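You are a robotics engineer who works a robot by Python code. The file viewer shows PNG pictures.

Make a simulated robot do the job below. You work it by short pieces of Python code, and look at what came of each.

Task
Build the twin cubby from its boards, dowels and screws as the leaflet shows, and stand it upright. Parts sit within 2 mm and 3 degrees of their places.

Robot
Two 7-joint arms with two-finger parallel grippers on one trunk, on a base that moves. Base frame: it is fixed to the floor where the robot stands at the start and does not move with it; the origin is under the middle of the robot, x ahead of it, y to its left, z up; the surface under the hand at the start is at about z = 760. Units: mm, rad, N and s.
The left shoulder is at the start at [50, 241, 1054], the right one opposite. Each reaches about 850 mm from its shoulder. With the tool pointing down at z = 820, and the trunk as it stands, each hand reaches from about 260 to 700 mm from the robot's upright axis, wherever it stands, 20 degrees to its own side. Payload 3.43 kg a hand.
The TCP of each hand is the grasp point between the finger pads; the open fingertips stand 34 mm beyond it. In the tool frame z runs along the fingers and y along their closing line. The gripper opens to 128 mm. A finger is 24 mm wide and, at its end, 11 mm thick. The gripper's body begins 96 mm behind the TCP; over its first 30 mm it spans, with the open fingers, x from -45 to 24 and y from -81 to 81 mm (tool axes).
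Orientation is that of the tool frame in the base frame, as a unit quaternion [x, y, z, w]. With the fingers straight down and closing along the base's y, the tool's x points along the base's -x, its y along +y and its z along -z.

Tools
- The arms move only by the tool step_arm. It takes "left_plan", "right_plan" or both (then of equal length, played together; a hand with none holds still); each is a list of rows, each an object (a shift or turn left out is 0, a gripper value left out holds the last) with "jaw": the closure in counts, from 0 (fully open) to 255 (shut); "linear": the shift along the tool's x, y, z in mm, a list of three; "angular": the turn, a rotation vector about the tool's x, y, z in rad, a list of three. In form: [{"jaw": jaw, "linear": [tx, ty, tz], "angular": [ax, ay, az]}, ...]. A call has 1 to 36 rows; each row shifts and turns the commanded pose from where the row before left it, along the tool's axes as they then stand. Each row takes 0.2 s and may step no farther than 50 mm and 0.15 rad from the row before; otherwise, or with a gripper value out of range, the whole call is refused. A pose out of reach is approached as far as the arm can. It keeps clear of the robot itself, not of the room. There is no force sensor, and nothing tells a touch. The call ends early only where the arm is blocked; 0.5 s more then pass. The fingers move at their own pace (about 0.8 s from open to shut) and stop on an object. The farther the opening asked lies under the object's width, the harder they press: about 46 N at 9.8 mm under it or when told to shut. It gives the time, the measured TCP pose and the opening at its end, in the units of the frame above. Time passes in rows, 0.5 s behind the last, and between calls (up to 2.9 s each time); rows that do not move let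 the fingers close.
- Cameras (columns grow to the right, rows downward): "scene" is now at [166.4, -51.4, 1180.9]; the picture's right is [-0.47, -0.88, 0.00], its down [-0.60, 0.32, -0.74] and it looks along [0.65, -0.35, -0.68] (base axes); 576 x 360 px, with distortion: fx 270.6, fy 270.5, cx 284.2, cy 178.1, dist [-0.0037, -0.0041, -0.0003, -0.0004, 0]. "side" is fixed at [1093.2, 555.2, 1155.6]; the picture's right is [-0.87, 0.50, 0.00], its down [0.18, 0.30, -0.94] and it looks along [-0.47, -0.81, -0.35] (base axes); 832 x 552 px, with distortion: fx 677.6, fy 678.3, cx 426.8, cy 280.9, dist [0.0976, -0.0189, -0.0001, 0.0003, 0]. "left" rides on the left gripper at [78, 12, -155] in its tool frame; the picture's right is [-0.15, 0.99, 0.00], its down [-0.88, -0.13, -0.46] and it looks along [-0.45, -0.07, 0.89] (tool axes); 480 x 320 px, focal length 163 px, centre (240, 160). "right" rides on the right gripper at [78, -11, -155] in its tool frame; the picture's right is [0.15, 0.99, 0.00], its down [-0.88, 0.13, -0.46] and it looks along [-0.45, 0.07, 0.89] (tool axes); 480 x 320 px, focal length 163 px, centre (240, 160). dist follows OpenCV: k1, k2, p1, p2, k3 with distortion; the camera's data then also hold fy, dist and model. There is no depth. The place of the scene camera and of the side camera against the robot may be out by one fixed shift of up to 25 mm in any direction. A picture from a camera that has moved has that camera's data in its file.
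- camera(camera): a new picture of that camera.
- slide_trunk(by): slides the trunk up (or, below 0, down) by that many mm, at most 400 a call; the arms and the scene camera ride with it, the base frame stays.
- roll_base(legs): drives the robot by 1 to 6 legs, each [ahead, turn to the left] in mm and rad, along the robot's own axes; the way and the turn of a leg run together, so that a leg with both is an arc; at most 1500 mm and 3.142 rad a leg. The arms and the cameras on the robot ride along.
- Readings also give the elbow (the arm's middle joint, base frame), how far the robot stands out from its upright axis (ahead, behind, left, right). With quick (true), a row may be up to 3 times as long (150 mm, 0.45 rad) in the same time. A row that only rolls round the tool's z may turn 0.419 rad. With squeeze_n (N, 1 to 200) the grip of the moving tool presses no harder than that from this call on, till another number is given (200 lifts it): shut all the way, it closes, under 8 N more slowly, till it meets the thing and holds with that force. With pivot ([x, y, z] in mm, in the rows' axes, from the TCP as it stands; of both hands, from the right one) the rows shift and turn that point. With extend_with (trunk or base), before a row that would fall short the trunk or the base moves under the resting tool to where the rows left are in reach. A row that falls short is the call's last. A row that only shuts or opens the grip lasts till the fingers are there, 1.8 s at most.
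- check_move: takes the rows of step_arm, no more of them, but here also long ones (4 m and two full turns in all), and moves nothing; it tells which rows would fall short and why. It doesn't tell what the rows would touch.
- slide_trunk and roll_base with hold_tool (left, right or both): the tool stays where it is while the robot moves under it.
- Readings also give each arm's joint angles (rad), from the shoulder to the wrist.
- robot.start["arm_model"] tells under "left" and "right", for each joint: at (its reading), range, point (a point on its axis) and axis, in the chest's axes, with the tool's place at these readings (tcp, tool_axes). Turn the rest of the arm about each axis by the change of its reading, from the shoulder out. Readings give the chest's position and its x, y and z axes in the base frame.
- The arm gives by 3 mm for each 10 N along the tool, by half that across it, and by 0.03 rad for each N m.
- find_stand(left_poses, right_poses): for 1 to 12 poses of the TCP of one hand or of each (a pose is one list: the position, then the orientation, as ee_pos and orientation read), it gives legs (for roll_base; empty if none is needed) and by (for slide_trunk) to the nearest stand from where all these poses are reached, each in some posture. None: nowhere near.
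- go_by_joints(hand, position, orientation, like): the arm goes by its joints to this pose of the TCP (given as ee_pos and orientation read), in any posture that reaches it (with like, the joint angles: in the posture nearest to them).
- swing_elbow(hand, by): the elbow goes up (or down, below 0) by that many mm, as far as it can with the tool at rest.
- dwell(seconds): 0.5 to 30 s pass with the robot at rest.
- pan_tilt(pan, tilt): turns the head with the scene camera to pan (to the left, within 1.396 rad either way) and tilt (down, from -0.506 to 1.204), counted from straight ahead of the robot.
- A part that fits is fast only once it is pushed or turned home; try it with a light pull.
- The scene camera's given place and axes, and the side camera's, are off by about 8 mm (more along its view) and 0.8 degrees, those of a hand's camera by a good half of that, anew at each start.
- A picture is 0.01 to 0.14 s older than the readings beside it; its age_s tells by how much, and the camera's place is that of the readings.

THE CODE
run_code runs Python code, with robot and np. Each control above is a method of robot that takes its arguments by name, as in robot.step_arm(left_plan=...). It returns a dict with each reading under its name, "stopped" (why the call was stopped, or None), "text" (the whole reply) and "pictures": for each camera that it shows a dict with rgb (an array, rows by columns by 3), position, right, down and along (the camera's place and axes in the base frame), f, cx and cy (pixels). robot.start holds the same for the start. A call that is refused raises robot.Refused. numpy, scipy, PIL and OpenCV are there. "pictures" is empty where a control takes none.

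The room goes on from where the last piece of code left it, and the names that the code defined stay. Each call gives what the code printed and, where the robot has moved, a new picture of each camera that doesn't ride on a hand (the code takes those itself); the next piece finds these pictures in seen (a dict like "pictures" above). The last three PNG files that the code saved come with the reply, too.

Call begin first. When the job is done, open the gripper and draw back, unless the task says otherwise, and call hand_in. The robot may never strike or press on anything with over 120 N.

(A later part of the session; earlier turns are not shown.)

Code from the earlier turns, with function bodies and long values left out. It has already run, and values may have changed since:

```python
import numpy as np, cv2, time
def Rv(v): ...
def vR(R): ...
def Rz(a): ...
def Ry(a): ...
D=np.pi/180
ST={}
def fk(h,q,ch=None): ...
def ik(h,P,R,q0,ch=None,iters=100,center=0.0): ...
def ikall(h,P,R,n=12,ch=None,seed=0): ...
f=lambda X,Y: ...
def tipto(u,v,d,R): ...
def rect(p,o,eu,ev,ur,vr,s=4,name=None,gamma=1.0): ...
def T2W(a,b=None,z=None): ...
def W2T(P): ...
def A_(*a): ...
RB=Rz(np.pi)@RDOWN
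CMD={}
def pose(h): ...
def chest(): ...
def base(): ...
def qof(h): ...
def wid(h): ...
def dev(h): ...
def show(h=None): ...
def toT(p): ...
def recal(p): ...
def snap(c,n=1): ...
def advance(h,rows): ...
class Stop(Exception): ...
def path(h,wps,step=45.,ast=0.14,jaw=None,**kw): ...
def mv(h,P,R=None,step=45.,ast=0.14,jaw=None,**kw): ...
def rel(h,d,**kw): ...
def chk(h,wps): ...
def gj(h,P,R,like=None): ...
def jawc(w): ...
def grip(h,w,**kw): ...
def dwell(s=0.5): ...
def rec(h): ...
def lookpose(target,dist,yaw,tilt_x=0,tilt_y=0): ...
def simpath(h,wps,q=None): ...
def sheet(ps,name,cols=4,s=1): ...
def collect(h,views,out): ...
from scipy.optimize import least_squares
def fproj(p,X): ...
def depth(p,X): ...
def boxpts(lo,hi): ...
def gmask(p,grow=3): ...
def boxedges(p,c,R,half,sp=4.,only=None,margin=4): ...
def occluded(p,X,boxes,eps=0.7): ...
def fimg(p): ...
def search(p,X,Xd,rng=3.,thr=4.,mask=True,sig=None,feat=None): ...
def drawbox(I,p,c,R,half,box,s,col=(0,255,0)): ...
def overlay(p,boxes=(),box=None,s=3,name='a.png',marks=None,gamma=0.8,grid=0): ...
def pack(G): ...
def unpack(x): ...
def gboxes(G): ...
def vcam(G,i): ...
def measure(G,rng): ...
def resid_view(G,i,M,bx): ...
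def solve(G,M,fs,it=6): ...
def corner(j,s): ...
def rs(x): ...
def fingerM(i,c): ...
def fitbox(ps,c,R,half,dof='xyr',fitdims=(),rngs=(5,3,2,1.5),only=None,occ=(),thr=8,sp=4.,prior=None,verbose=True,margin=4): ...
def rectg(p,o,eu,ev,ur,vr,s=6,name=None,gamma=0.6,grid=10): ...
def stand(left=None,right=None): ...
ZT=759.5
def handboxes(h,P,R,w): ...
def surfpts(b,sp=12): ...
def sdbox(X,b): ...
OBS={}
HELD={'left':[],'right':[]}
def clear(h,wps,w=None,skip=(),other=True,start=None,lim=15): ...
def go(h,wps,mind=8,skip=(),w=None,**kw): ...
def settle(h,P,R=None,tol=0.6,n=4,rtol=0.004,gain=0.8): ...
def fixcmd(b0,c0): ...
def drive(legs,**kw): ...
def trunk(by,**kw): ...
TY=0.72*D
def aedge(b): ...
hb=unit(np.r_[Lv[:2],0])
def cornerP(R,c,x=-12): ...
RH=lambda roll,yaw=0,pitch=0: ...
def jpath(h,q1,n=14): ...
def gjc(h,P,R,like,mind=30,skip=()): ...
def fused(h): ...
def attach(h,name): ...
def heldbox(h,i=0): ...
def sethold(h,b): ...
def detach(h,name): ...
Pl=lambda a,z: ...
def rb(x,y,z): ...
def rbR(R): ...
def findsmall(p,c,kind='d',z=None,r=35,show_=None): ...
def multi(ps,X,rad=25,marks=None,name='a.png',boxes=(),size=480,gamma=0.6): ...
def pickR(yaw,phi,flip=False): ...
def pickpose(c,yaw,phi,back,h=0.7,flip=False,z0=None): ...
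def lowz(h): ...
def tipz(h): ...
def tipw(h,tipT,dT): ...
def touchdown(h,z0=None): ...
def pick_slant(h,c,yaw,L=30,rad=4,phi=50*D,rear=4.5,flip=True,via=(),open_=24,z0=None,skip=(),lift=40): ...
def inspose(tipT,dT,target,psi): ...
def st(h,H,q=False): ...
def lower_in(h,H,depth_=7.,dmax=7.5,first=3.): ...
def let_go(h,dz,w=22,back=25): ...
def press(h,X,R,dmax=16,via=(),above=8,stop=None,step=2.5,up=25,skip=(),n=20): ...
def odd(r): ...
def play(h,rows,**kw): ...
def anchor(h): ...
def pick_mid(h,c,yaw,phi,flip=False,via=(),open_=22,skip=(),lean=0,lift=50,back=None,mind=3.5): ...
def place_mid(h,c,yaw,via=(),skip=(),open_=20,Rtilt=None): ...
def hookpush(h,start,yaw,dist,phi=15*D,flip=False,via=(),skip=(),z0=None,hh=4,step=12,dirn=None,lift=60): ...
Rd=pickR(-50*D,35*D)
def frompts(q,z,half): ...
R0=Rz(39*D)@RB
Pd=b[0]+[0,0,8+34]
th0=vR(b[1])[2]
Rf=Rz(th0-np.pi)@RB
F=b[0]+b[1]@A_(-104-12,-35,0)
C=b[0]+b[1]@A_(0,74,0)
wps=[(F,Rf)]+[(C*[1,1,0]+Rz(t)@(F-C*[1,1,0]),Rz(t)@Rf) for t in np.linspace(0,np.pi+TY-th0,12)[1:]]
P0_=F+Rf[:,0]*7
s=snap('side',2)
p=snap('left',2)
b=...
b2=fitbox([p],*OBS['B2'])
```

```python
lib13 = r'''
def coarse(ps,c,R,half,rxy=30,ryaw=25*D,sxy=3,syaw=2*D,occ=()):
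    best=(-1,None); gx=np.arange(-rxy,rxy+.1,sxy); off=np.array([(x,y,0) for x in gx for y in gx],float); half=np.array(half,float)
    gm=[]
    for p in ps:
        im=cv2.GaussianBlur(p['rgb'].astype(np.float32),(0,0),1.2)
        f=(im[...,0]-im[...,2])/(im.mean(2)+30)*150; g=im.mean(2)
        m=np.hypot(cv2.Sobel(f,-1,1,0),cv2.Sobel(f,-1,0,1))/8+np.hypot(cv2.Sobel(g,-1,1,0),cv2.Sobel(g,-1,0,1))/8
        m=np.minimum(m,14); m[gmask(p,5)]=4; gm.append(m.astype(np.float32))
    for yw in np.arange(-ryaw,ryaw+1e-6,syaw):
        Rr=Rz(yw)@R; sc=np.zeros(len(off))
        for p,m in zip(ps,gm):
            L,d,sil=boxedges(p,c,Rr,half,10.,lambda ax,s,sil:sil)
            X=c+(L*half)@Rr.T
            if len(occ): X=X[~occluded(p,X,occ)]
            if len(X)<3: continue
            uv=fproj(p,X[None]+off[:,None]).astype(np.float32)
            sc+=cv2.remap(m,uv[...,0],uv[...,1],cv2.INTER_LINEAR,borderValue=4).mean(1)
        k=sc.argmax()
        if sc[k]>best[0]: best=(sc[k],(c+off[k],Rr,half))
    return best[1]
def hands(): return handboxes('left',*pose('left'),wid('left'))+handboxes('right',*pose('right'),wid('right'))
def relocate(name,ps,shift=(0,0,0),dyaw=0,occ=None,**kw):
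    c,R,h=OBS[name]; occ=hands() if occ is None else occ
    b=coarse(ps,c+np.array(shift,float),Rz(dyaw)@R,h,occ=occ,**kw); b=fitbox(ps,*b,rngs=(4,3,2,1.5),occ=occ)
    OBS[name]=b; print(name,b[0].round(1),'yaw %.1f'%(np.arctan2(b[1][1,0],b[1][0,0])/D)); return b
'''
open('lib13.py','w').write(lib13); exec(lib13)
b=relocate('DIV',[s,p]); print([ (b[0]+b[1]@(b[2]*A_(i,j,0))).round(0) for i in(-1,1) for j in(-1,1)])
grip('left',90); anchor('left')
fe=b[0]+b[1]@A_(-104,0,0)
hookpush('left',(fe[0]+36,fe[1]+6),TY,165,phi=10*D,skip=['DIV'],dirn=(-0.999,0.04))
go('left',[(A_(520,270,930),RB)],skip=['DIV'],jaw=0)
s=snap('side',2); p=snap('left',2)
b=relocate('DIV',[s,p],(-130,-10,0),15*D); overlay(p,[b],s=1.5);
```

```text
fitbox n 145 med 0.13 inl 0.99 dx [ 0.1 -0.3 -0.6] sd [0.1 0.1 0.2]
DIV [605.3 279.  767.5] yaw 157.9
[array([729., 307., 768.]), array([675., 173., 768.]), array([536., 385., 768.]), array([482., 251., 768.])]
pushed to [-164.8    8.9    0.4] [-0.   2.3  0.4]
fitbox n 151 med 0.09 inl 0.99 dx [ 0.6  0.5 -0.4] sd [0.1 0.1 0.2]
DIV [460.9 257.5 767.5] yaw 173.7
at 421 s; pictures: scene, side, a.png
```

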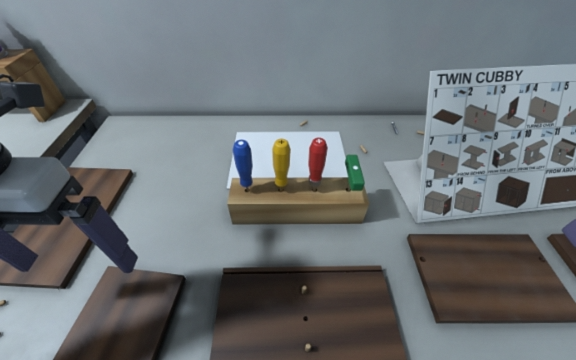

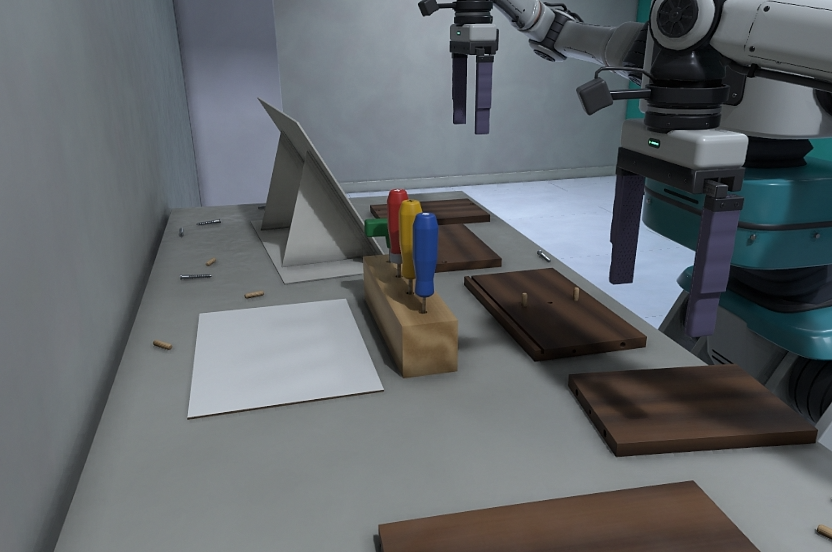

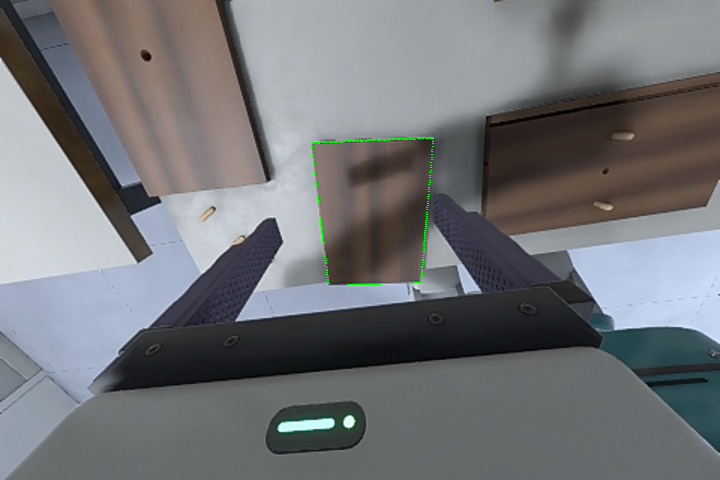

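```python
drive([(-190,0)])
b=OBS['DIV']; fe=b[0]+b[1]@A_(-104,0,0)
hookpush('left',(fe[0]+22,fe[1]-2),TY,22+71-3,phi=10*D,skip=['DIV'])
go('left',[(A_(420,250,930),RB)],skip=['DIV'])
s=snap('side',2); p=snap('left',2)
b=relocate('DIV',[s,p],(-70,0,0),4*D,rxy=15,ryaw=10*D); overlay(p,[b],s=1.5);
drive([(-270,0)])
yw=np.arctan2(b[1][1,0],b[1][0,0])-np.pi; yw=(yw+np.pi)%(2*np.pi)-np.pi
Pg=b[0]+b[1]@A_(104-31,0,0); print(Pg,yw/D,aedge(Pg[1]))
for roll in(-np.pi/2,np.pi/2):
    R=RH(roll,yw-TY); print(roll,R[:,0])
    for o in ikall('left',Pg,R)[:4]: print('  ',o[0],round(o[2],2),o[3].round(0))
show()
```

```text
base [-9.3 -3.1 -0. ] 
pushed to [-90.4  -0.7  -0.4] [-0.4  0.5 -0.4]
fitbox n 138 med 0.14 inl 1.00 dx [-0.  -0.8  1.5] sd [0.1 0.1 0.2]
DIV [390.9 244.7 767.5] yaw -179.5
base [-270.3     1.81   -0.01] 
[317.89 244.02 767.5 ] 0.549460514937623 359.4497429527188
-1.5707963267948966 [-0.01  1.    0.  ]
   [ 0.15  0.57 -0.7   1.59 -1.33 -0.65  0.37] 0.92 [-162.  397.  849.]
   [-0.06  0.07 -0.06  1.59 -2.07 -0.09  0.57] 0.47 [-216.  260.  802.]
   [-0.07 -0.    0.01  1.59  0.15  0.05 -1.73] 0.4 [-217.  241.  801.]
   [-0.07 -0.02  0.02  1.59 -0.24  0.05 -1.34] 0.38 [-217.  236.  801.]
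1.5707963267948966 [ 0.01 -1.    0.  ]
   [ 0.18  0.6  -0.76  1.59  1.84  0.69  0.39] 0.92 [-154.  405.  856.]
   [-0.04  0.22 -0.22  1.59  1.49  0.25  0.29] 0.62 [-209.  305.  808.]
   [-0.06  0.07 -0.06  1.59  1.06  0.09  0.57] 0.47 [-216.  260.  802.]
   [-0.06  0.05 -0.04  1.59 -2.24 -0.07 -2.43] 0.45 [-217.  254.  802.]
left p [161.6 248.6 931.8] x [ 1.   -0.    0.01] z [ 0.01 -0.   -1.  ] w 127.6 q [ 1.51  0.95 -1.31  1.92 -1.54  1.78  0.98] elb [ -19.  477. 1102.] dev [0. 0. 0.] [0. 0. 0.]mrad
right p [  57.9 -386.3 1021.3] x [ 1.   -0.01 -0.  ] z [-0. -0. -1.] w 127.9 q [ 2.09  1.44 -1.61  2.07 -1.27  1.95  0.69] elb [-167. -547. 1142.] dev [0. 0. 0.] [0. 0. 0.]mrad
t 433.4 base [-270.3     1.81   -0.01] chestz 1112.0 stopped None
at 433 s; pictures: scene, side, a.png
```

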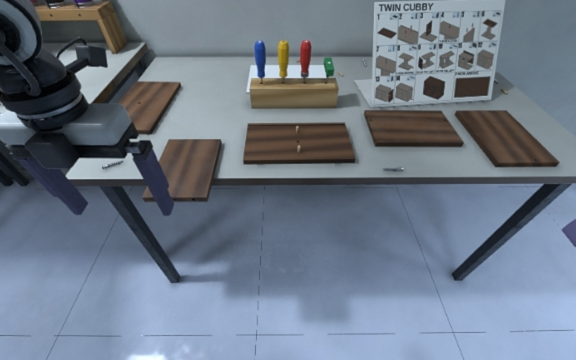

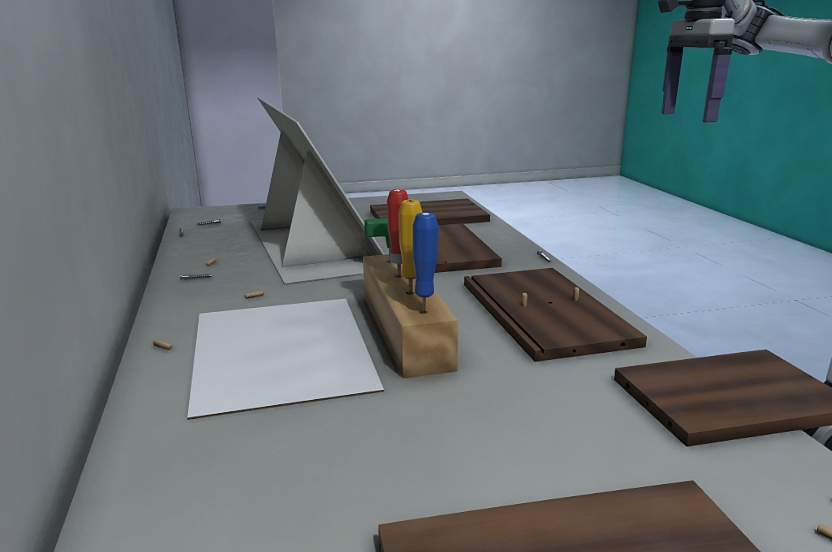

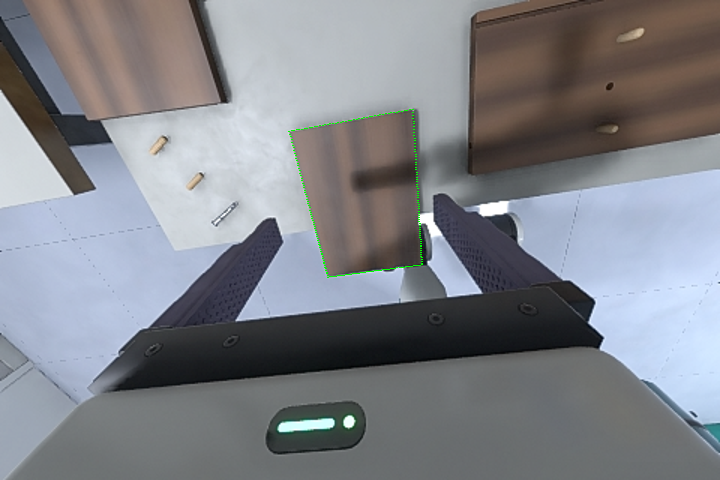

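```python
Rg=RH(-np.pi/2,yw-TY)
grip('left',50)
wps=[(A_(190,244,900),RH(0,0,45*D)),(A_(200,244,800),RH(-0.8,0,10*D)),(Pg+[-85,0,0],Rg)]
print(chk('left',wps)[:300])
go('left',wps); settle('left',Pg+[-85,0,0],Rg,n=3); anchor('left'); show('left')
print(clear('left',[(Pg,Rg)]))
mv('left',Pg,Rg,step=20); print(settle('left',Pg,Rg,n=2,tol=1.))
print(grip('left',0)); attach('left','DIV')
rel('left',(0,0,30),step=10); show('left')
wps=[(Pg+[-20,0,150],Rg),(A_(250,200,1000),RH(-0.8,0,20*D)),(A_(200,150,1030),RH(0,0,60*D)),(rb(450,130,1040),RB)]
print(chk('left',wps)[:300],clear('left',wps,lim=30))
```

```text
left hand would fall short: row 9, 10, 11, 12, 13, 14 (row 9: joint 5 at its end (1 is at the shoulder); short by 15.0 mm and 0.14 rad; another posture of the arm reaches the last pose; with extend_with the robot looks for a place from which the rows are in reach)
Traceback (most recent call last):
  File "code57", line 6, in <module>
    go('left',wps); settle('left',Pg+[-85,0,0],Rg,n=3); anchor('left'); show('left')
    ~~^^^^^^^^^^^^
Stop: left hand would fall short: row 9, 10, 11, 12, 13, 14 (row 9: joint 5 at its end (1 is at the shoulder); short by 15.0 mm and 0.14 rad; another posture of the arm reaches the last pose; with extend_with the robot looks for a place from which the rows are in reach)
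at 435 s; pictures: scene, side
```

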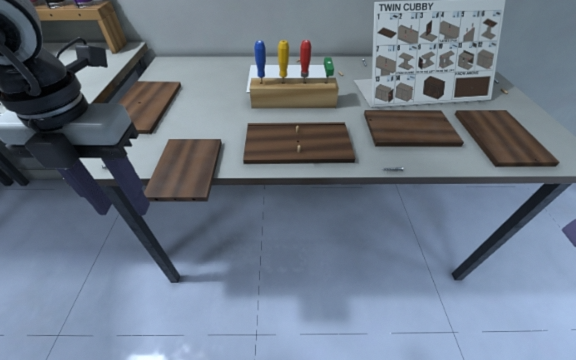

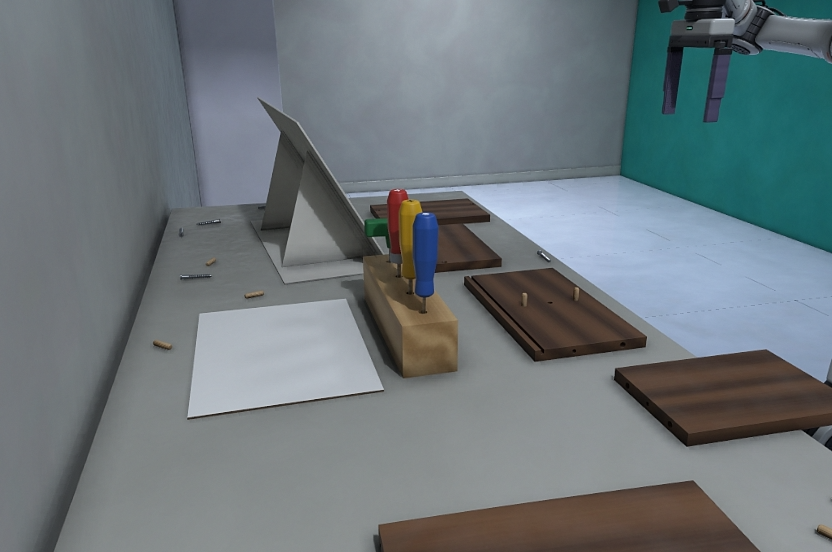

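```python
gjc('left',A_(200,244,850),Rg,[0.4,0.8,-1.0,1.9,-1.1,-0.9,0.3])
go('left',[(Pg+[-85,0,0],Rg)]); settle('left',Pg+[-85,0,0],Rg,n=3); anchor('left'); show('left')
print(clear('left',[(Pg,Rg)]))
mv('left',Pg,Rg,step=20); print(settle('left',Pg,Rg,n=2,tol=1.))
print(grip('left',0)); attach('left','DIV')
rel('left',(0,0,30),step=10); show('left')
go('left',[(Pg+[-30,0,200],Rg)]); show('left')
Pt=rb(430,150,1040)
q,e,m,el=ik('left',Pt,RB,[2.0,0.5,-1.7,1.7,-1.3,1.6,1.0]); print(q,e,clear('left',jpath('left',q),lim=80))
```

```text
left p [199.6 244.2 850.6] x [-0.01  1.    0.  ] z [1.   0.01 0.  ] w 49.9 q [ 0.1   0.98 -0.98  2.18 -1.09 -1.08  0.23] elb [-185.  491.  926.] dev [-0.4  0.2  0.6] [ 2. -2.  1.]mrad
left p [232.7 243.9 768.4] x [-0.01  1.    0.  ] z [1.   0.01 0.  ] w 49.9 q [ 0.14  0.81 -1.03  1.82 -1.27 -1.    0.44] elb [-173.  453.  894.] dev [0. 0. 0.] [0. 0. 0.]mrad
{'table': (7.5, 'tip-', 0)}
[1.1  0.52 0.2 ]
15.6
left p [316.8 242.  797.8] x [-0.01  1.    0.  ] z [ 1.    0.01 -0.  ] w 15.6 q [ 0.34  0.74 -0.98  1.7  -1.1  -0.84  0.35] elb [-128.  437.  890.] dev [ 0.2 -1.6 -0.4] [-1. -0. -0.]mrad
left p [289.6 244.2 968.3] x [-0.01  1.    0.  ] z [ 1.    0.01 -0.  ] w 15.6 q [ 0.48  0.97 -0.87  2.22 -0.54 -1.03 -0.11] elb [-118.  488.  950.] dev [1.7 0.2 0.8] [ 2.  0. -1.]mrad
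[ 2.05  0.63 -1.67  1.75 -1.16  1.69  1.12] 8.805060825574094e-05 {}
at 448 s; pictures: scene, side
```

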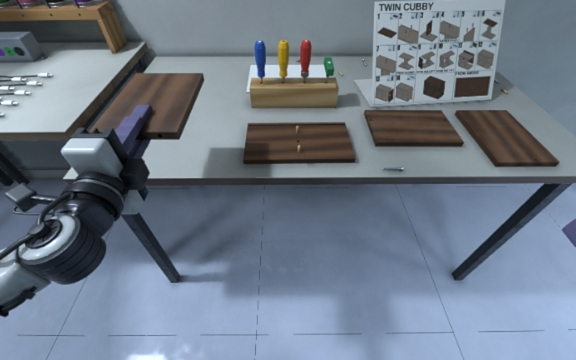

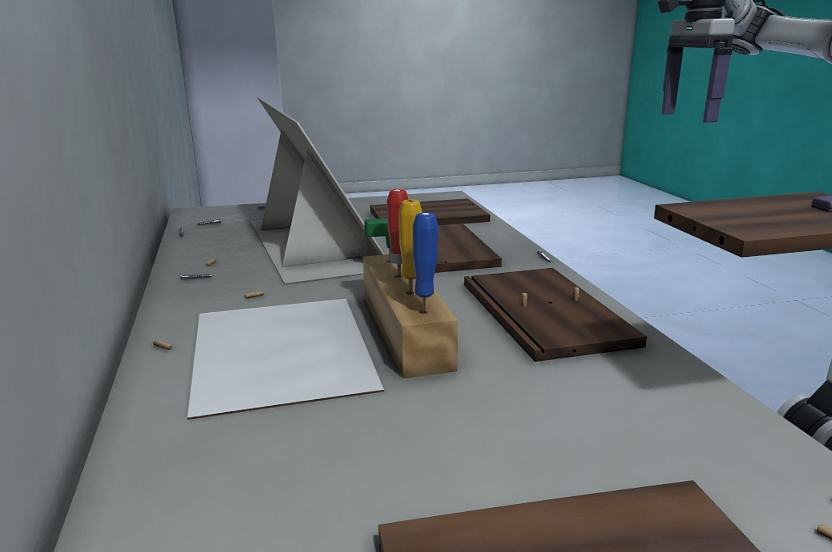

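```python
s=snap('side',3); bb=fitbox([s],*heldbox('left'),dof='xyzpqr',prior=(2,0.02),occ=hands()[:8]); 
im1=rectg(s,bb[0]-bb[1][:,0]*104,bb[1][:,1],bb[1][:,2],(-80,80),(-14,14),8,'b.png',gamma=0.5)
gjc('left',Pt,RB,q)
go('right',[(rb(380,-330,1000),RB)])
drive([(270,0)])
b=OBS['B1']; yb=np.arctan2(b[1][1,0],b[1][0,0])-np.pi/2
Rd=Rz(yb)@RB; Hc=b[0]+b[1]@A_(0,7.5,8)
hb=HELD['left'][0]; print(hb)
Pd=Hc+[0,0,104+20+15]-Rd@hb[0]
go('left',[(A_(Pd[0],Pd[1],1040),Rd),(Pd,Rd)]); settle('left',Pd,Rd); anchor('left'); show('left')
# observer
Ro=Rz(55*D)@RB@Ry(50*D); Po=A_(400,-175,850)
print(chk('right',[(Po+[0,-60,80],Ro),(Po,Ro)])[:200],clear('right',[(Po+[0,-60,80],Ro),(Po,Ro)],lim=40))
```

```text
fitbox n 111 med 0.06 inl 1.00 dx [-0.2 -0.2  0.6  0.3  0.2 -0.3] sd [1.1 1.4 0.5 0.1 0.1 0.4]
Traceback (most recent call last):
  File "code59", line 4, in <module>
    gjc('left',Pt,RB,q)
    ~~~^^^^^^^^^^^^^^^^
Refused: it found no way there; nothing moved
at 448 s; pictures: scene, side, b.png
```

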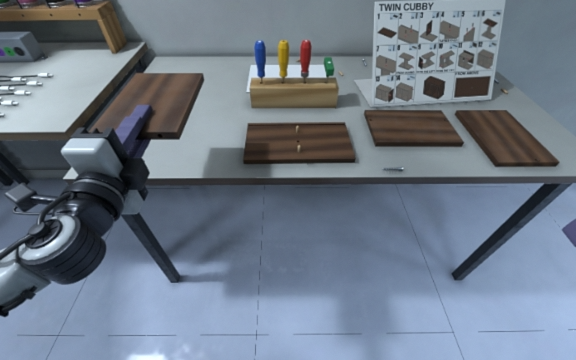

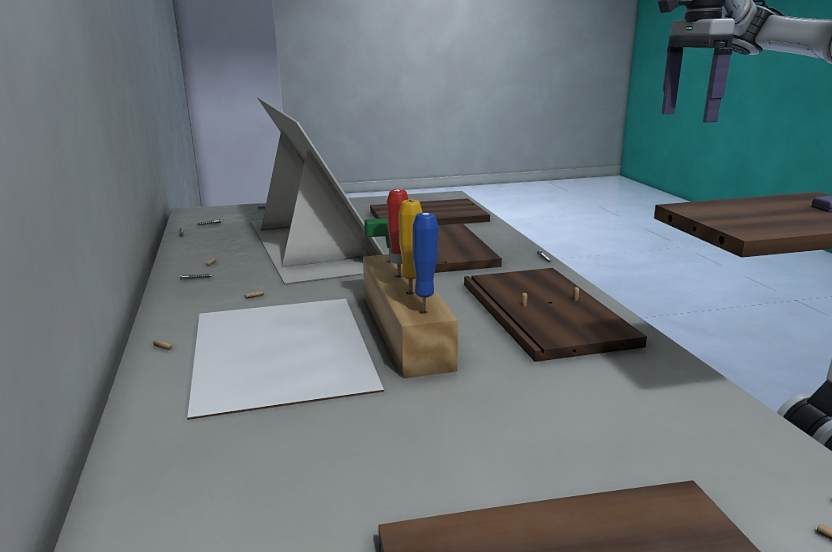

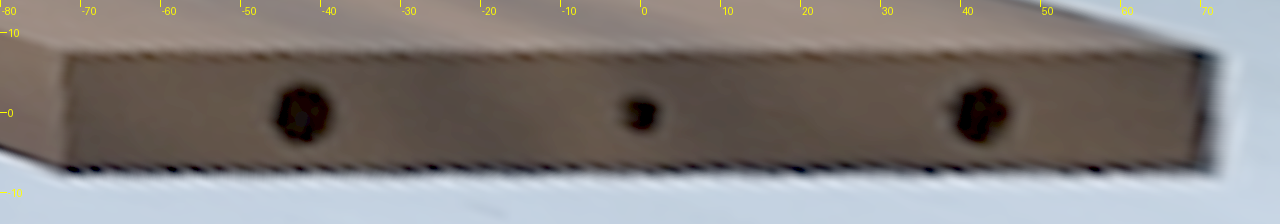

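```python
wps=[(A_(260,220,1040),RH(-0.8,0,20*D)),(A_(200,170,1050),RH(0,0,60*D)),(Pt,RB)]
print(chk('left',wps)[:300],clear('left',wps,lim=30))
go('left',wps,ast=0.1); show('left')
go('right',[(rb(380,-330,1000),RB)])
drive([(270,0)])
b=OBS['B1']; yb=np.arctan2(b[1][1,0],b[1][0,0])-np.pi/2
Rd=Rz(yb)@RB; Hc=b[0]+b[1]@A_(0,7.5,8)
hb=HELD['left'][0]; print(hb)
Pd=Hc+[0,0,104+20+15]-Rd@hb[0]
go('left',[(A_(Pd[0],Pd[1],1040),Rd),(Pd,Rd)]); settle('left',Pd,Rd); anchor('left'); show('left')
Ro=Rz(55*D)@RB@Ry(50*D); Po=A_(400,-175,850)
print(chk('right',[(Po+[0,-60,80],Ro),(Po,Ro)])[:200],clear('right',[(Po+[0,-60,80],Ro),(Po,Ro)],lim=40))
```

```text
every row is in reach {}
left p [ 161.   148.5 1039.1] x [ 1.   -0.01  0.  ] z [ 0.  0. -1.] w 15.6 q [ 1.88  0.63 -1.44  1.74  1.88 -1.83 -1.98] elb [  31.  407. 1192.] dev [ 0.7  0.1 -0.9] [ 1. -4. -6.]mrad
base [ 6.42 -0.23 -0.  ] 
(array([ 1.17, -0.74, 73.28]), array([[ 0., -1.,  0.],
       [-0.,  0.,  1.],
       [-1., -0., -0.]]), array([104.,  72.,   8.]))
left p [483.1 -40.4 986.1] x [1.   0.03 0.  ] z [ 0.  0. -1.] w 15.6 q [ 1.8   0.03 -1.54  1.22  1.77 -1.69 -1.91] elb [ 358.  230. 1185.] dev [0. 0. 0.] [0. 0. 0.]mrad
every row is in reach {}
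at 461 s; pictures: scene, side
```

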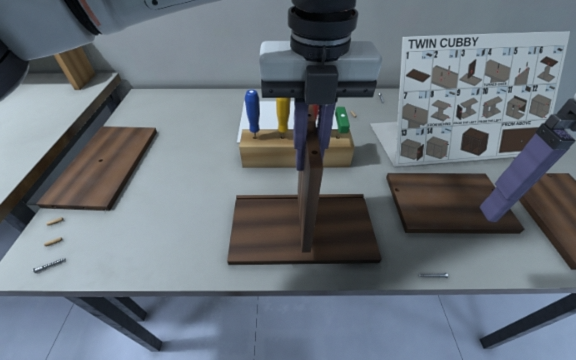

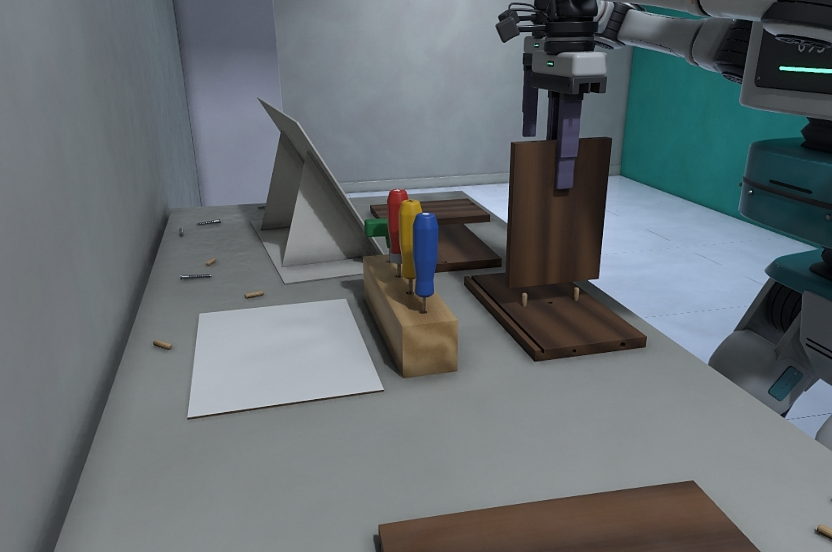

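```python
lib14 = r'''
def refcam(p,boxes,occ=(),prior=(1.0,0.003),rngs=(3,2,1.5),only=None,verbose=True,thr=8):
    """shift the camera a little so that the known boxes fit"""
    only=only or (lambda ax,s,sil: sil); fimg(p)
    if 'gm' not in p: p['gm']=gmask(p)
    R0=np.c_[p['right'],p['down'],p['along']]; piv=p['tcp'][0] if 'tcp' in p else p['position']
    def mk(x):
        c=dict(p); Rr=Rv(x[3:]*prior[1]); c['position']=piv+x[:3]*prior[0]+Rr@(p['position']-piv); c['right'],c['down'],c['along']=(Rr@R0).T
        if 'tcp' in p: c['tcp']=(piv+x[:3]*prior[0],Rr@p['tcp'][1])
        return c
    x=np.zeros(6)
    for rng in rngs:
        c=mk(x); XS=[];UV=[];N=[]
        for i,(ce,R,h) in enumerate(boxes):
            L,d,sil=boxedges(c,ce,R,h,5.,only)
            if not len(L): continue
            X=ce+(L*h)@R.T; ok,uv,n,b=search(c,X,d@R.T,rng,thr)
            ok&=~occluded(c,X,list(occ)+[b_ for j,b_ in enumerate(boxes) if j!=i])
            XS.append(X[ok]);UV.append(uv[ok]);N.append(n[ok])
        XS,UV,N=map(np.concatenate,(XS,UV,N))
        s=least_squares(lambda x:np.r_[((fproj(mk(x),XS)-UV)*N).sum(1),x*0.7],x,loss='cauchy',f_scale=0.4); x=s.x
    if verbose: print('refcam',p['cam'],len(XS),'med %.2f'%np.median(np.abs(s.fun[:-6])),(x[:3]*prior[0]).round(1),(x[3:]*prior[1]*1000).round(0))
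    return mk(x)
def sq(R,Rref):
    """R relabelled by the box symmetry that is nearest to Rref"""
    return min((R@np.diag(d) for d in((1,1,1),(1,-1,-1),(-1,1,-1),(-1,-1,1))),key=lambda r:np.linalg.norm(vR(r@Rref.T)))
def correct(h,cur,goal,gain=1.0,**kw):
    """move the hand so that the frame cur=(c,R) comes to goal"""
    Rr=Rv(vR(goal[1]@cur[1].T)*gain); P,R=CMD[h]
    return mv(h,cur[0]+(goal[0]-cur[0])*gain+Rr@(P-cur[0]),Rr@R,**kw)
'''
open('lib14.py','w').write(lib14); exec(lib14)
go('right',[(Po+[0,-60,80],Ro),(Po,Ro)])
B=OBS['B1']
def measure_div(verbose=True):
    ps=[snap('side',2),snap('right',2),snap('left',2),snap('scene',2)]
    hb=heldbox('left'); occ=hands()+[hb,OBS['rack']]
    ps=[refcam(p,[B],[hb]+(hands() if p['cam'] in('side','scene') else []),verbose=verbose) for p in ps]
    d=fitbox(ps,*hb,dof='xyzpqr',prior=(2,0.01),occ=handboxes('left',*pose('left'),16)[:4],only=lambda ax,s,sil:sil,thr=6)
    return ps,d
ps,d=measure_div()
Rgoal=sq(B[1]@np.c_[[0,0,1],[0,1,0],[-1,0,0]],d[1])
low=d[0]-d[1][:,0]*104*np.sign(d[1][2,0])
print('low-H',low-Hc,'rot',vR(Rgoal@d[1].T)*1000,'model',heldbox('left')[0]-d[0])
multi(ps,low-[0,0,15],95,[Hc+B[1]@A_(0,y,z) for y in(-42,42) for z in(0,20)],boxes=[d,B],size=380);
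```

```text
refcam side 130 med 0.05 [0.2 1.5 0. ] [-0.  0.  1.]
refcam right 91 med 0.04 [-1.  -0.4  0.5] [-0. -4. -0.]
refcam left 114 med 0.05 [0.2 0.2 0.8] [ 1. -1.  0.]
refcam scene 138 med 0.09 [-1.  -0.   0.2] [-0. -2.  0.]
fitbox n 321 med 0.16 inl 0.96 dx [-0.4 -0.1 -0.3  0.2  0.2  0.2] sd [0.1 0.1 0.1 0.1 0.1 0.2]
low-H [-2.39 -0.55 33.12] rot [-1.81 -1.05 -7.19] model [0.39 0.09 0.3 ]
at 464 s; pictures: scene, side, a.png
```

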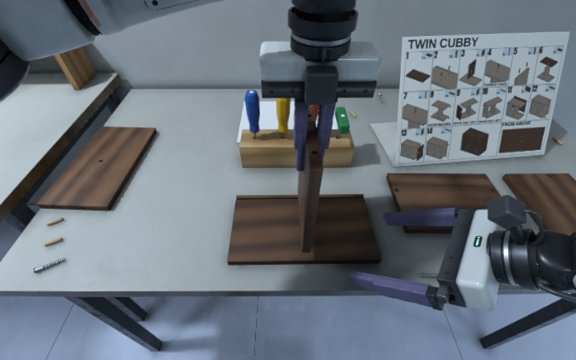

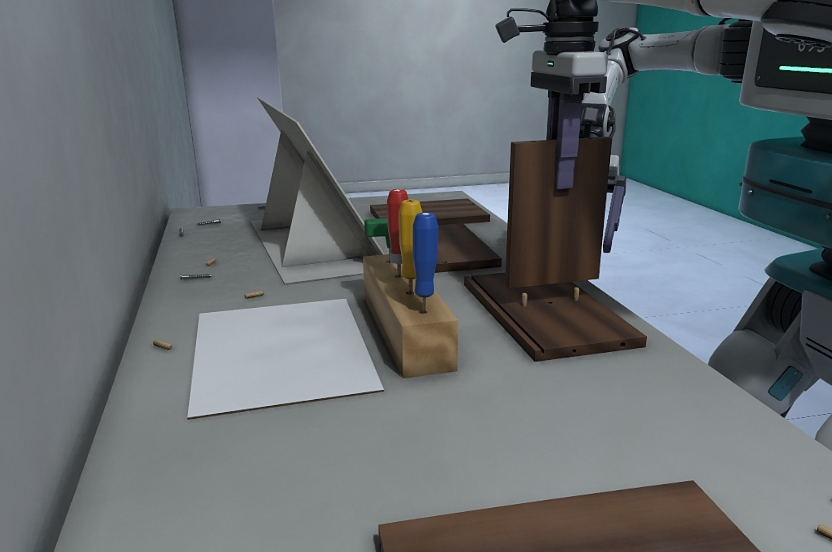

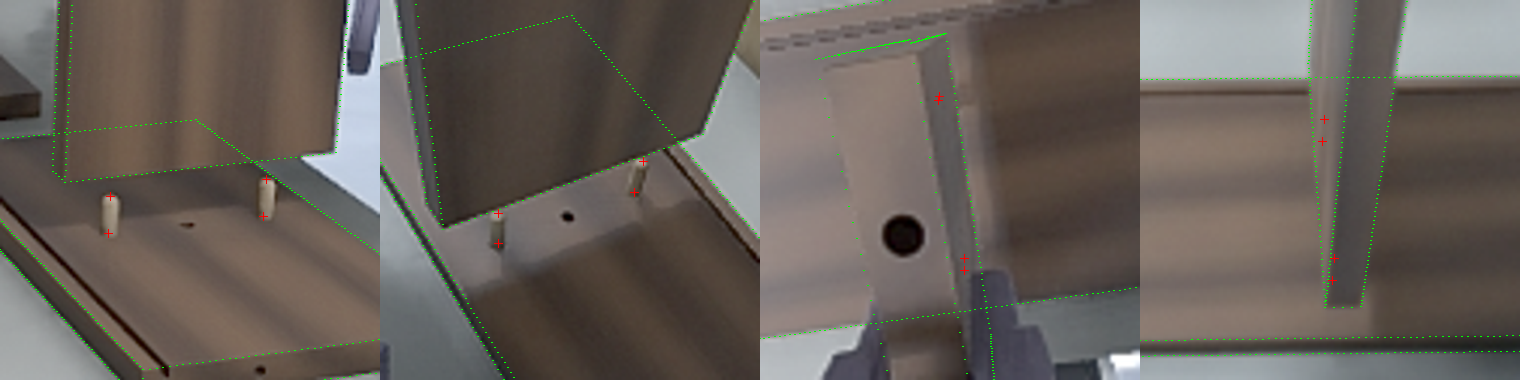

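```python
sethold('left',d); Hc=B[0]+B[1]@A_(0,8,8)
def lowc(bx): return bx[0]-bx[1][:,0]*104*np.sign(bx[1][2,0])
def div_err(): 
    bx=heldbox('left'); return lowc(bx)-Hc, vR(Rgoal@bx[1].T)
for i in range(5):
    bx=heldbox('left'); correct('left',(lowc(bx),bx[1]),(Hc+[0,0,23],Rgoal),0.85 if i==0 else 0.7,step=6)
    e,r=div_err(); print(e.round(1),(r*1000).round(0))
    if np.hypot(*e[:2])<0.7 and np.abs(r).max()<0.005 and e[2]<24.5: break
ps,d=measure_div(False); print('seen',(lowc(d)-Hc).round(1)); sethold('left',d)
e,r=div_err(); dz0=dev('left')[0][2]
for i in range(12):
    corr=-e*[0.5,0.5,0] if e[2]>18.5 else np.zeros(3)
    rel('left',corr+[0,0,-2]); e,r=div_err(); dz=dev('left')[0][2]-dz0; print(e.round(1),round(dz,1))
    if dz>6: break
ps,d=measure_div(False); print('seen',(lowc(d)-Hc).round(1),vR(Rgoal@d[1].T)*1000)
multi(ps[:2],Hc+[0,0,15],95,None,boxes=[d],size=500);
```

```text
[ 0.8 -0.2 23.6] [ 9. -5.  3.]
[-0.3  0.3 25.4] [-1. -5.  1.]
[-0.7 -0.8 21.4] [-1.  5.  3.]
[-1.6 -0.1 24.2] [ 1. -7.  3.]
[ 0.4  0.2 23.9] [-2.  3. -5.]
fitbox n 354 med 0.20 inl 0.93 dx [ 0.8  0.3 -0.4 -0.3  0.1  0.3] sd [0.1 0.1 0.2 0.2 0.1 0.2]
seen [ 1.2  0.3 23.5]
[ 2.3  0.2 20.9] -0.6
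[-1.1  1.  18.7] -0.8
[-0.3  1.5 17.8] 0.3
[ 0.8  1.  17.2] 1.7
[ 1.4  0.9 16.2] 2.7
[ 0.5 -0.6 15.1] 3.6
[ 1.6  0.  14.4] 4.9
[ 0.9  0.7 14.2] 6.7
fitbox n 342 med 0.18 inl 0.91 dx [-1.  -0.8  0.3 -0.  -0.  -0.3] sd [0.1 0.1 0.1 0.1 0.1 0.2]
seen [-0.1 -0.  14.5] [-0.12  6.07 -6.15]
at 471 s; pictures: scene, side, a.png
```

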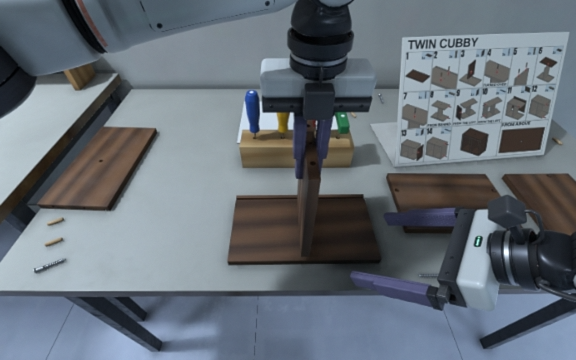

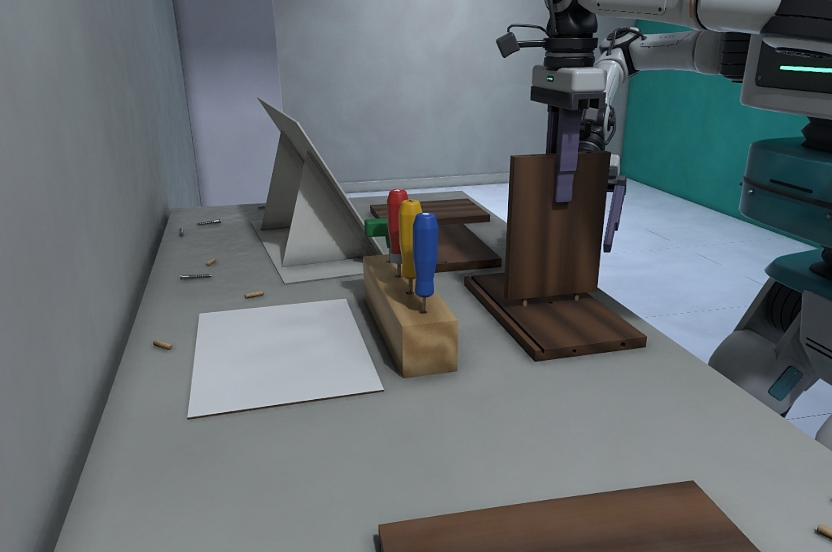

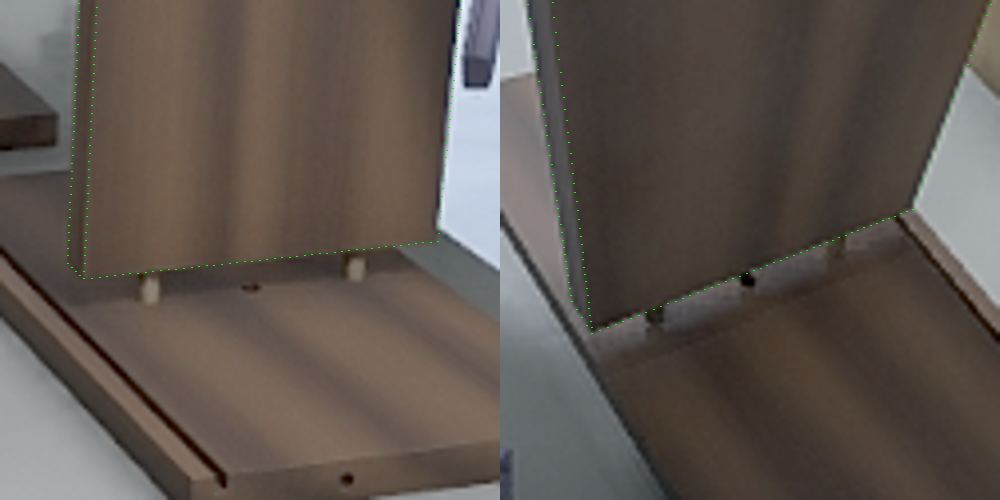

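```python
sethold('left',d)
for i in range(14):
    rel('left',(0,0,-2.5)); e,r=div_err(); dz=dev('left')[0][2]-dz0; print(e.round(1),round(dz,1),(r*1000).round(0))
    if dz>16 or e[2]<-1: break
hb=heldbox('left')
ps,d=measure_div(False); print('seen',(lowc(d)-Hc).round(1),vR(Rgoal@d[1].T)*1000)
multi(ps[:2],Hc+[0,0,15],95,None,boxes=[d],size=500);
```

```text
[-0.3 -0.4 13.5] 8.2 [-2.  2. -4.]
[-1.1 -0.4 12.7] 9.9 [ 0.  2. -4.]
[ 0.7 -0.6 12.2] 11.9 [ 0.  2. -4.]
[ 0.2  0.3 12.2] 14.4 [ 2.  2. -4.]
[-0.1 -0.3 10.8] 15.5 [ 2.  2. -4.]
[-1.8 -0.6  9.6] 16.8 [ 2.  4. -4.]
fitbox n 334 med 0.21 inl 0.89 dx [ 1.5  0.2  0.3  0.3 -0.2  0.1] sd [0.1 0.1 0.1 0.2 0.1 0.2]
seen [-0.1 -0.2  9.9] [-0.93  5.93 -4.93]
at 474 s; pictures: scene, side, a.png
```

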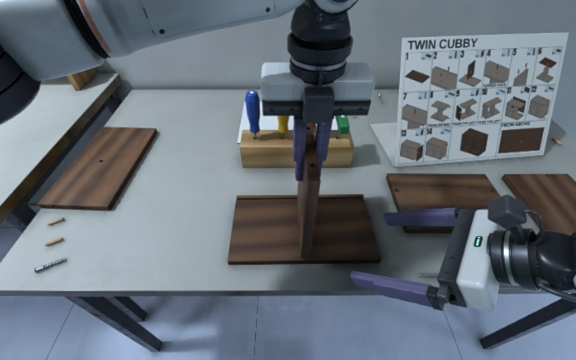

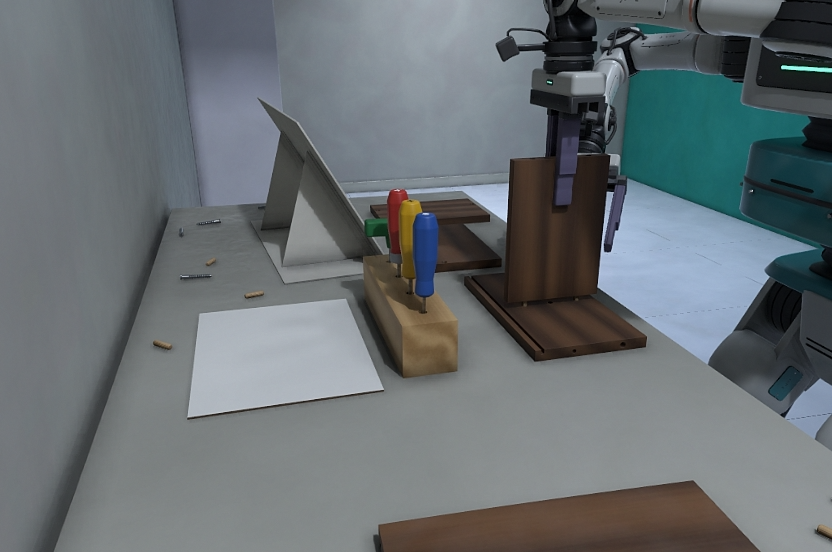

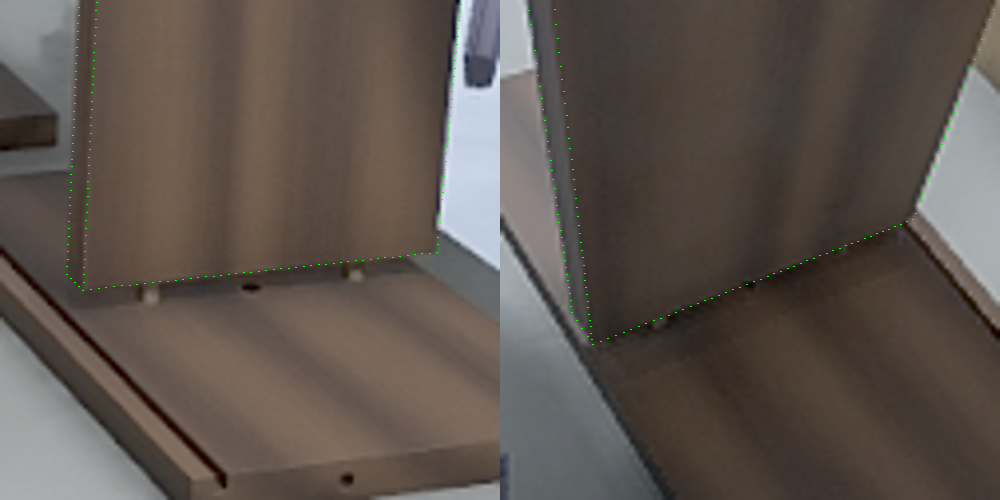

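```python
sethold('left',d)
for i in range(14):
    rel('left',(0,0,-2.)); e,r=div_err(); dz=dev('left')[0][2]-dz0; print(e.round(1),round(dz,1),(r*1000).round(0))
    if dz>23 or e[2]<-1: break
ps,d=measure_div(False); print('seen',(lowc(d)-Hc).round(1),vR(Rgoal@d[1].T)*1000)
multi(ps[:2],Hc+[0,0,15],95,None,boxes=[d],size=500);
```

```text
[-0.4 -0.3  9.4] 18.3 [-0.  2. -5.]
[ 3.1 -0.9  9.5] 20.4 [ 1.  4. -7.]
[ 0.7 -0.2  9.7] 22.6 [-1.  4. -7.]
[ 1.2 -0.2  9.3] 24.2 [ 1.  6. -7.]
fitbox n 335 med 0.19 inl 0.90 dx [-1.2 -0.  -1.3  0.1  0.1 -0. ] sd [0.1 0.1 0.1 0.2 0.1 0.2]
seen [-0.1 -0.2  8.1] [ 0.44  5.27 -6.5 ]
at 476 s; pictures: scene, side, a.png
```

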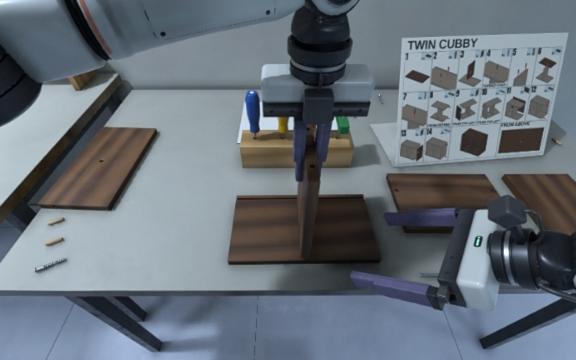

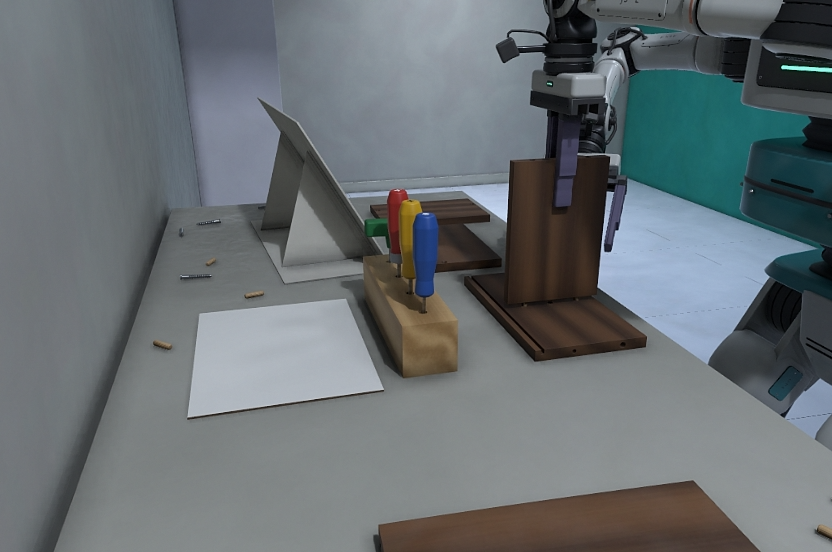

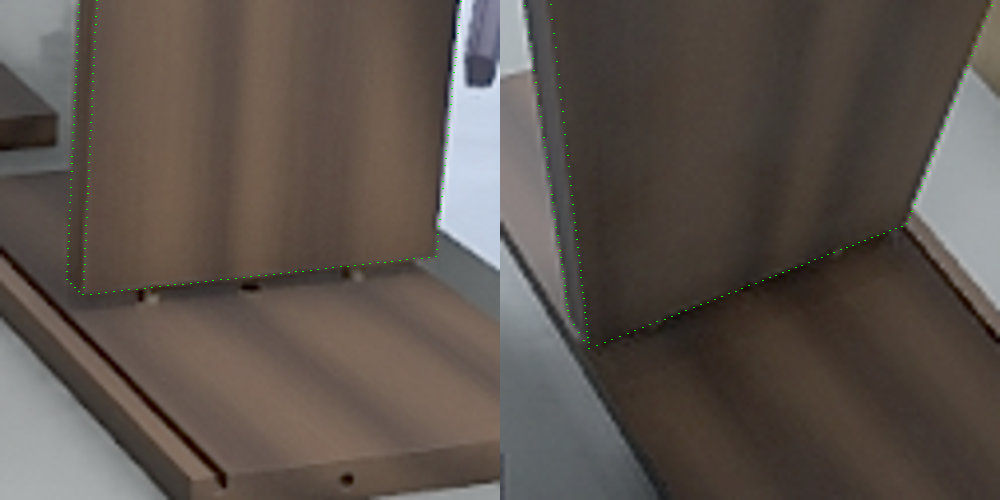

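```python
show('left'); print(ST['chest position'])
sethold('left',d)
def stt(tag=''):
    e,r=div_err(); dv=dev('left'); print(tag,e.round(1),'rot',(r*1000).round(0),'dev',dv[0].round(1),(dv[1]*1000).round(0)); return e
rel('left',(0,0,5)); stt()
for k in range(2):
    for da in(2.5,-5,2.5):
        rel('left',(da,0,0)); stt('a%+.1f'%da)
for db in(2,-4,2):
    rel('left',(0,db,0)); stt('b%+.1f'%db)
ps,d=measure_div(False); print('seen',(lowc(d)-Hc).round(1),vR(Rgoal@d[1].T)*1000)
```

```text
left p [483.7 -39.4 962.2] x [1.   0.02 0.01] z [ 0.01 -0.   -1.  ] w 15.5 q [ 1.74  0.04 -1.55  1.24  1.72 -1.65 -1.9 ] elb [ 363.  231. 1165.] dev [ 0.6  1.5 25.6] [-7.  3. -3.]mrad
[3.5, -0.4, 1114.8]
 [1.8 0.8 7.4] rot [ 0.  5. -7.] dev [ 2.5  2.5 19.9] [-7.  3. -3.]
a+2.5 [1.6 0.7 7.4] rot [ 1.  3. -7.] dev [ 0.2  2.5 19.9] [-7.  5. -3.]
a-5.0 [1.8 1.  7.2] rot [ 0.  7. -7.] dev [ 4.7  2.6 19.7] [-7.  1. -3.]
a+2.5 [1.5 0.9 7.2] rot [ 0.  5. -7.] dev [ 2.3  2.6 19.7] [-7.  3. -3.]
a+2.5 [1.5 1.1 7. ] rot [-3.  1. -7.] dev [ 0.5  2.1 19.5] [-4.  7. -3.]
a-5.0 [ 1.1 -0.8  5.6] rot [ 0.  5. -7.] dev [ 4.3  0.9 18.1] [-7.  3. -3.]
a+2.5 [ 1.2 -0.8  5.6] rot [ 0.  5. -7.] dev [ 1.9  0.9 18.1] [-7.  3. -3.]
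b+2.0 [ 1.3 -0.4  5.8] rot [ 4. 10. -5.] dev [ 1.2 -0.2 18.3] [-10.  -2.  -5.]
b-4.0 [1.2 0.3 6.3] rot [-4.  9. -7.] dev [ 1.3  3.1 18.8] [-3. -1. -3.]
b+2.0 [1.2 0.3 6.3] rot [-4.  9. -7.] dev [ 1.3  1.1 18.8] [-3. -1. -3.]
fitbox n 345 med 0.20 inl 0.90 dx [-1.  -0.4  0.9 -0.2  0.3 -0. ] sd [0.1 0.1 0.1 0.2 0.1 0.2]
seen [-0.1 -0.3  7.2] [-2.5   5.89 -6.37]
at 480 s; pictures: scene, side
```

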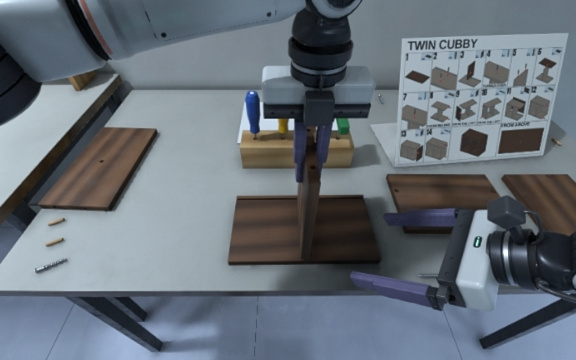

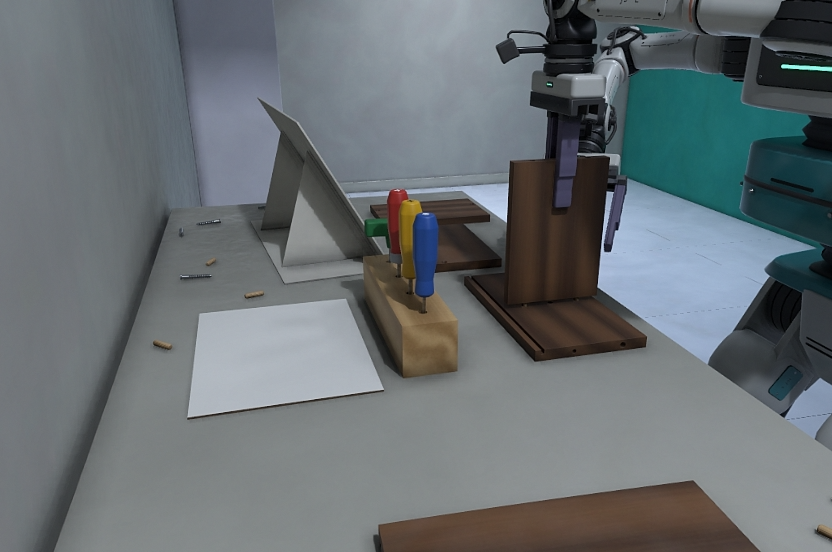

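```python
sethold('left',d)
rel('left',(1.5,1.2,-3)); stt()
for k in range(3):
    P=CMD['left'][0]
    path('left',[(P+[4,0,0],None),(P+[-4,0,0],None)]*4+[(P,None)],step=4); e=stt('cyc')
    rel('left',(0,0,-(22-dev('left')[0][2])))
ps,d=measure_div(False); print('seen',(lowc(d)-Hc).round(1),vR(Rgoal@d[1].T)*1000); stt()
```

```text
[-0.3 -0.2  7.2] rot [-0.  4. -6.] dev [ 0.   0.4 21.8] [-5.  1. -3.]
cyc [-0.5  0.1  4.8] rot [-0.  4. -6.] dev [-0.2  0.8 19.4] [-5.  1. -3.]
cyc [ 0.6 -1.8  5. ] rot [-2.  6. -6.] dev [ 0.6 -1.6 22.2] [-3. -1. -3.]
cyc [-0.4 -0.3  4.7] rot [-0.  4. -6.] dev [-0.1  0.4 21.7] [-5.  1. -3.]
fitbox n 332 med 0.26 inl 0.77 dx [-0.4 -0.8 -1.2  0.4 -0.2  0.7] sd [0.1 0.2 0.2 0.2 0.1 0.3]
seen [-0.5 -0.7  3.5] [ -4.34   6.04 -12.96]
 [-0.4 -0.3  4.7] rot [-0.  4. -6.] dev [-0.1  0.4 22. ] [-5.  1. -3.]
at 492 s; pictures: scene, side
```

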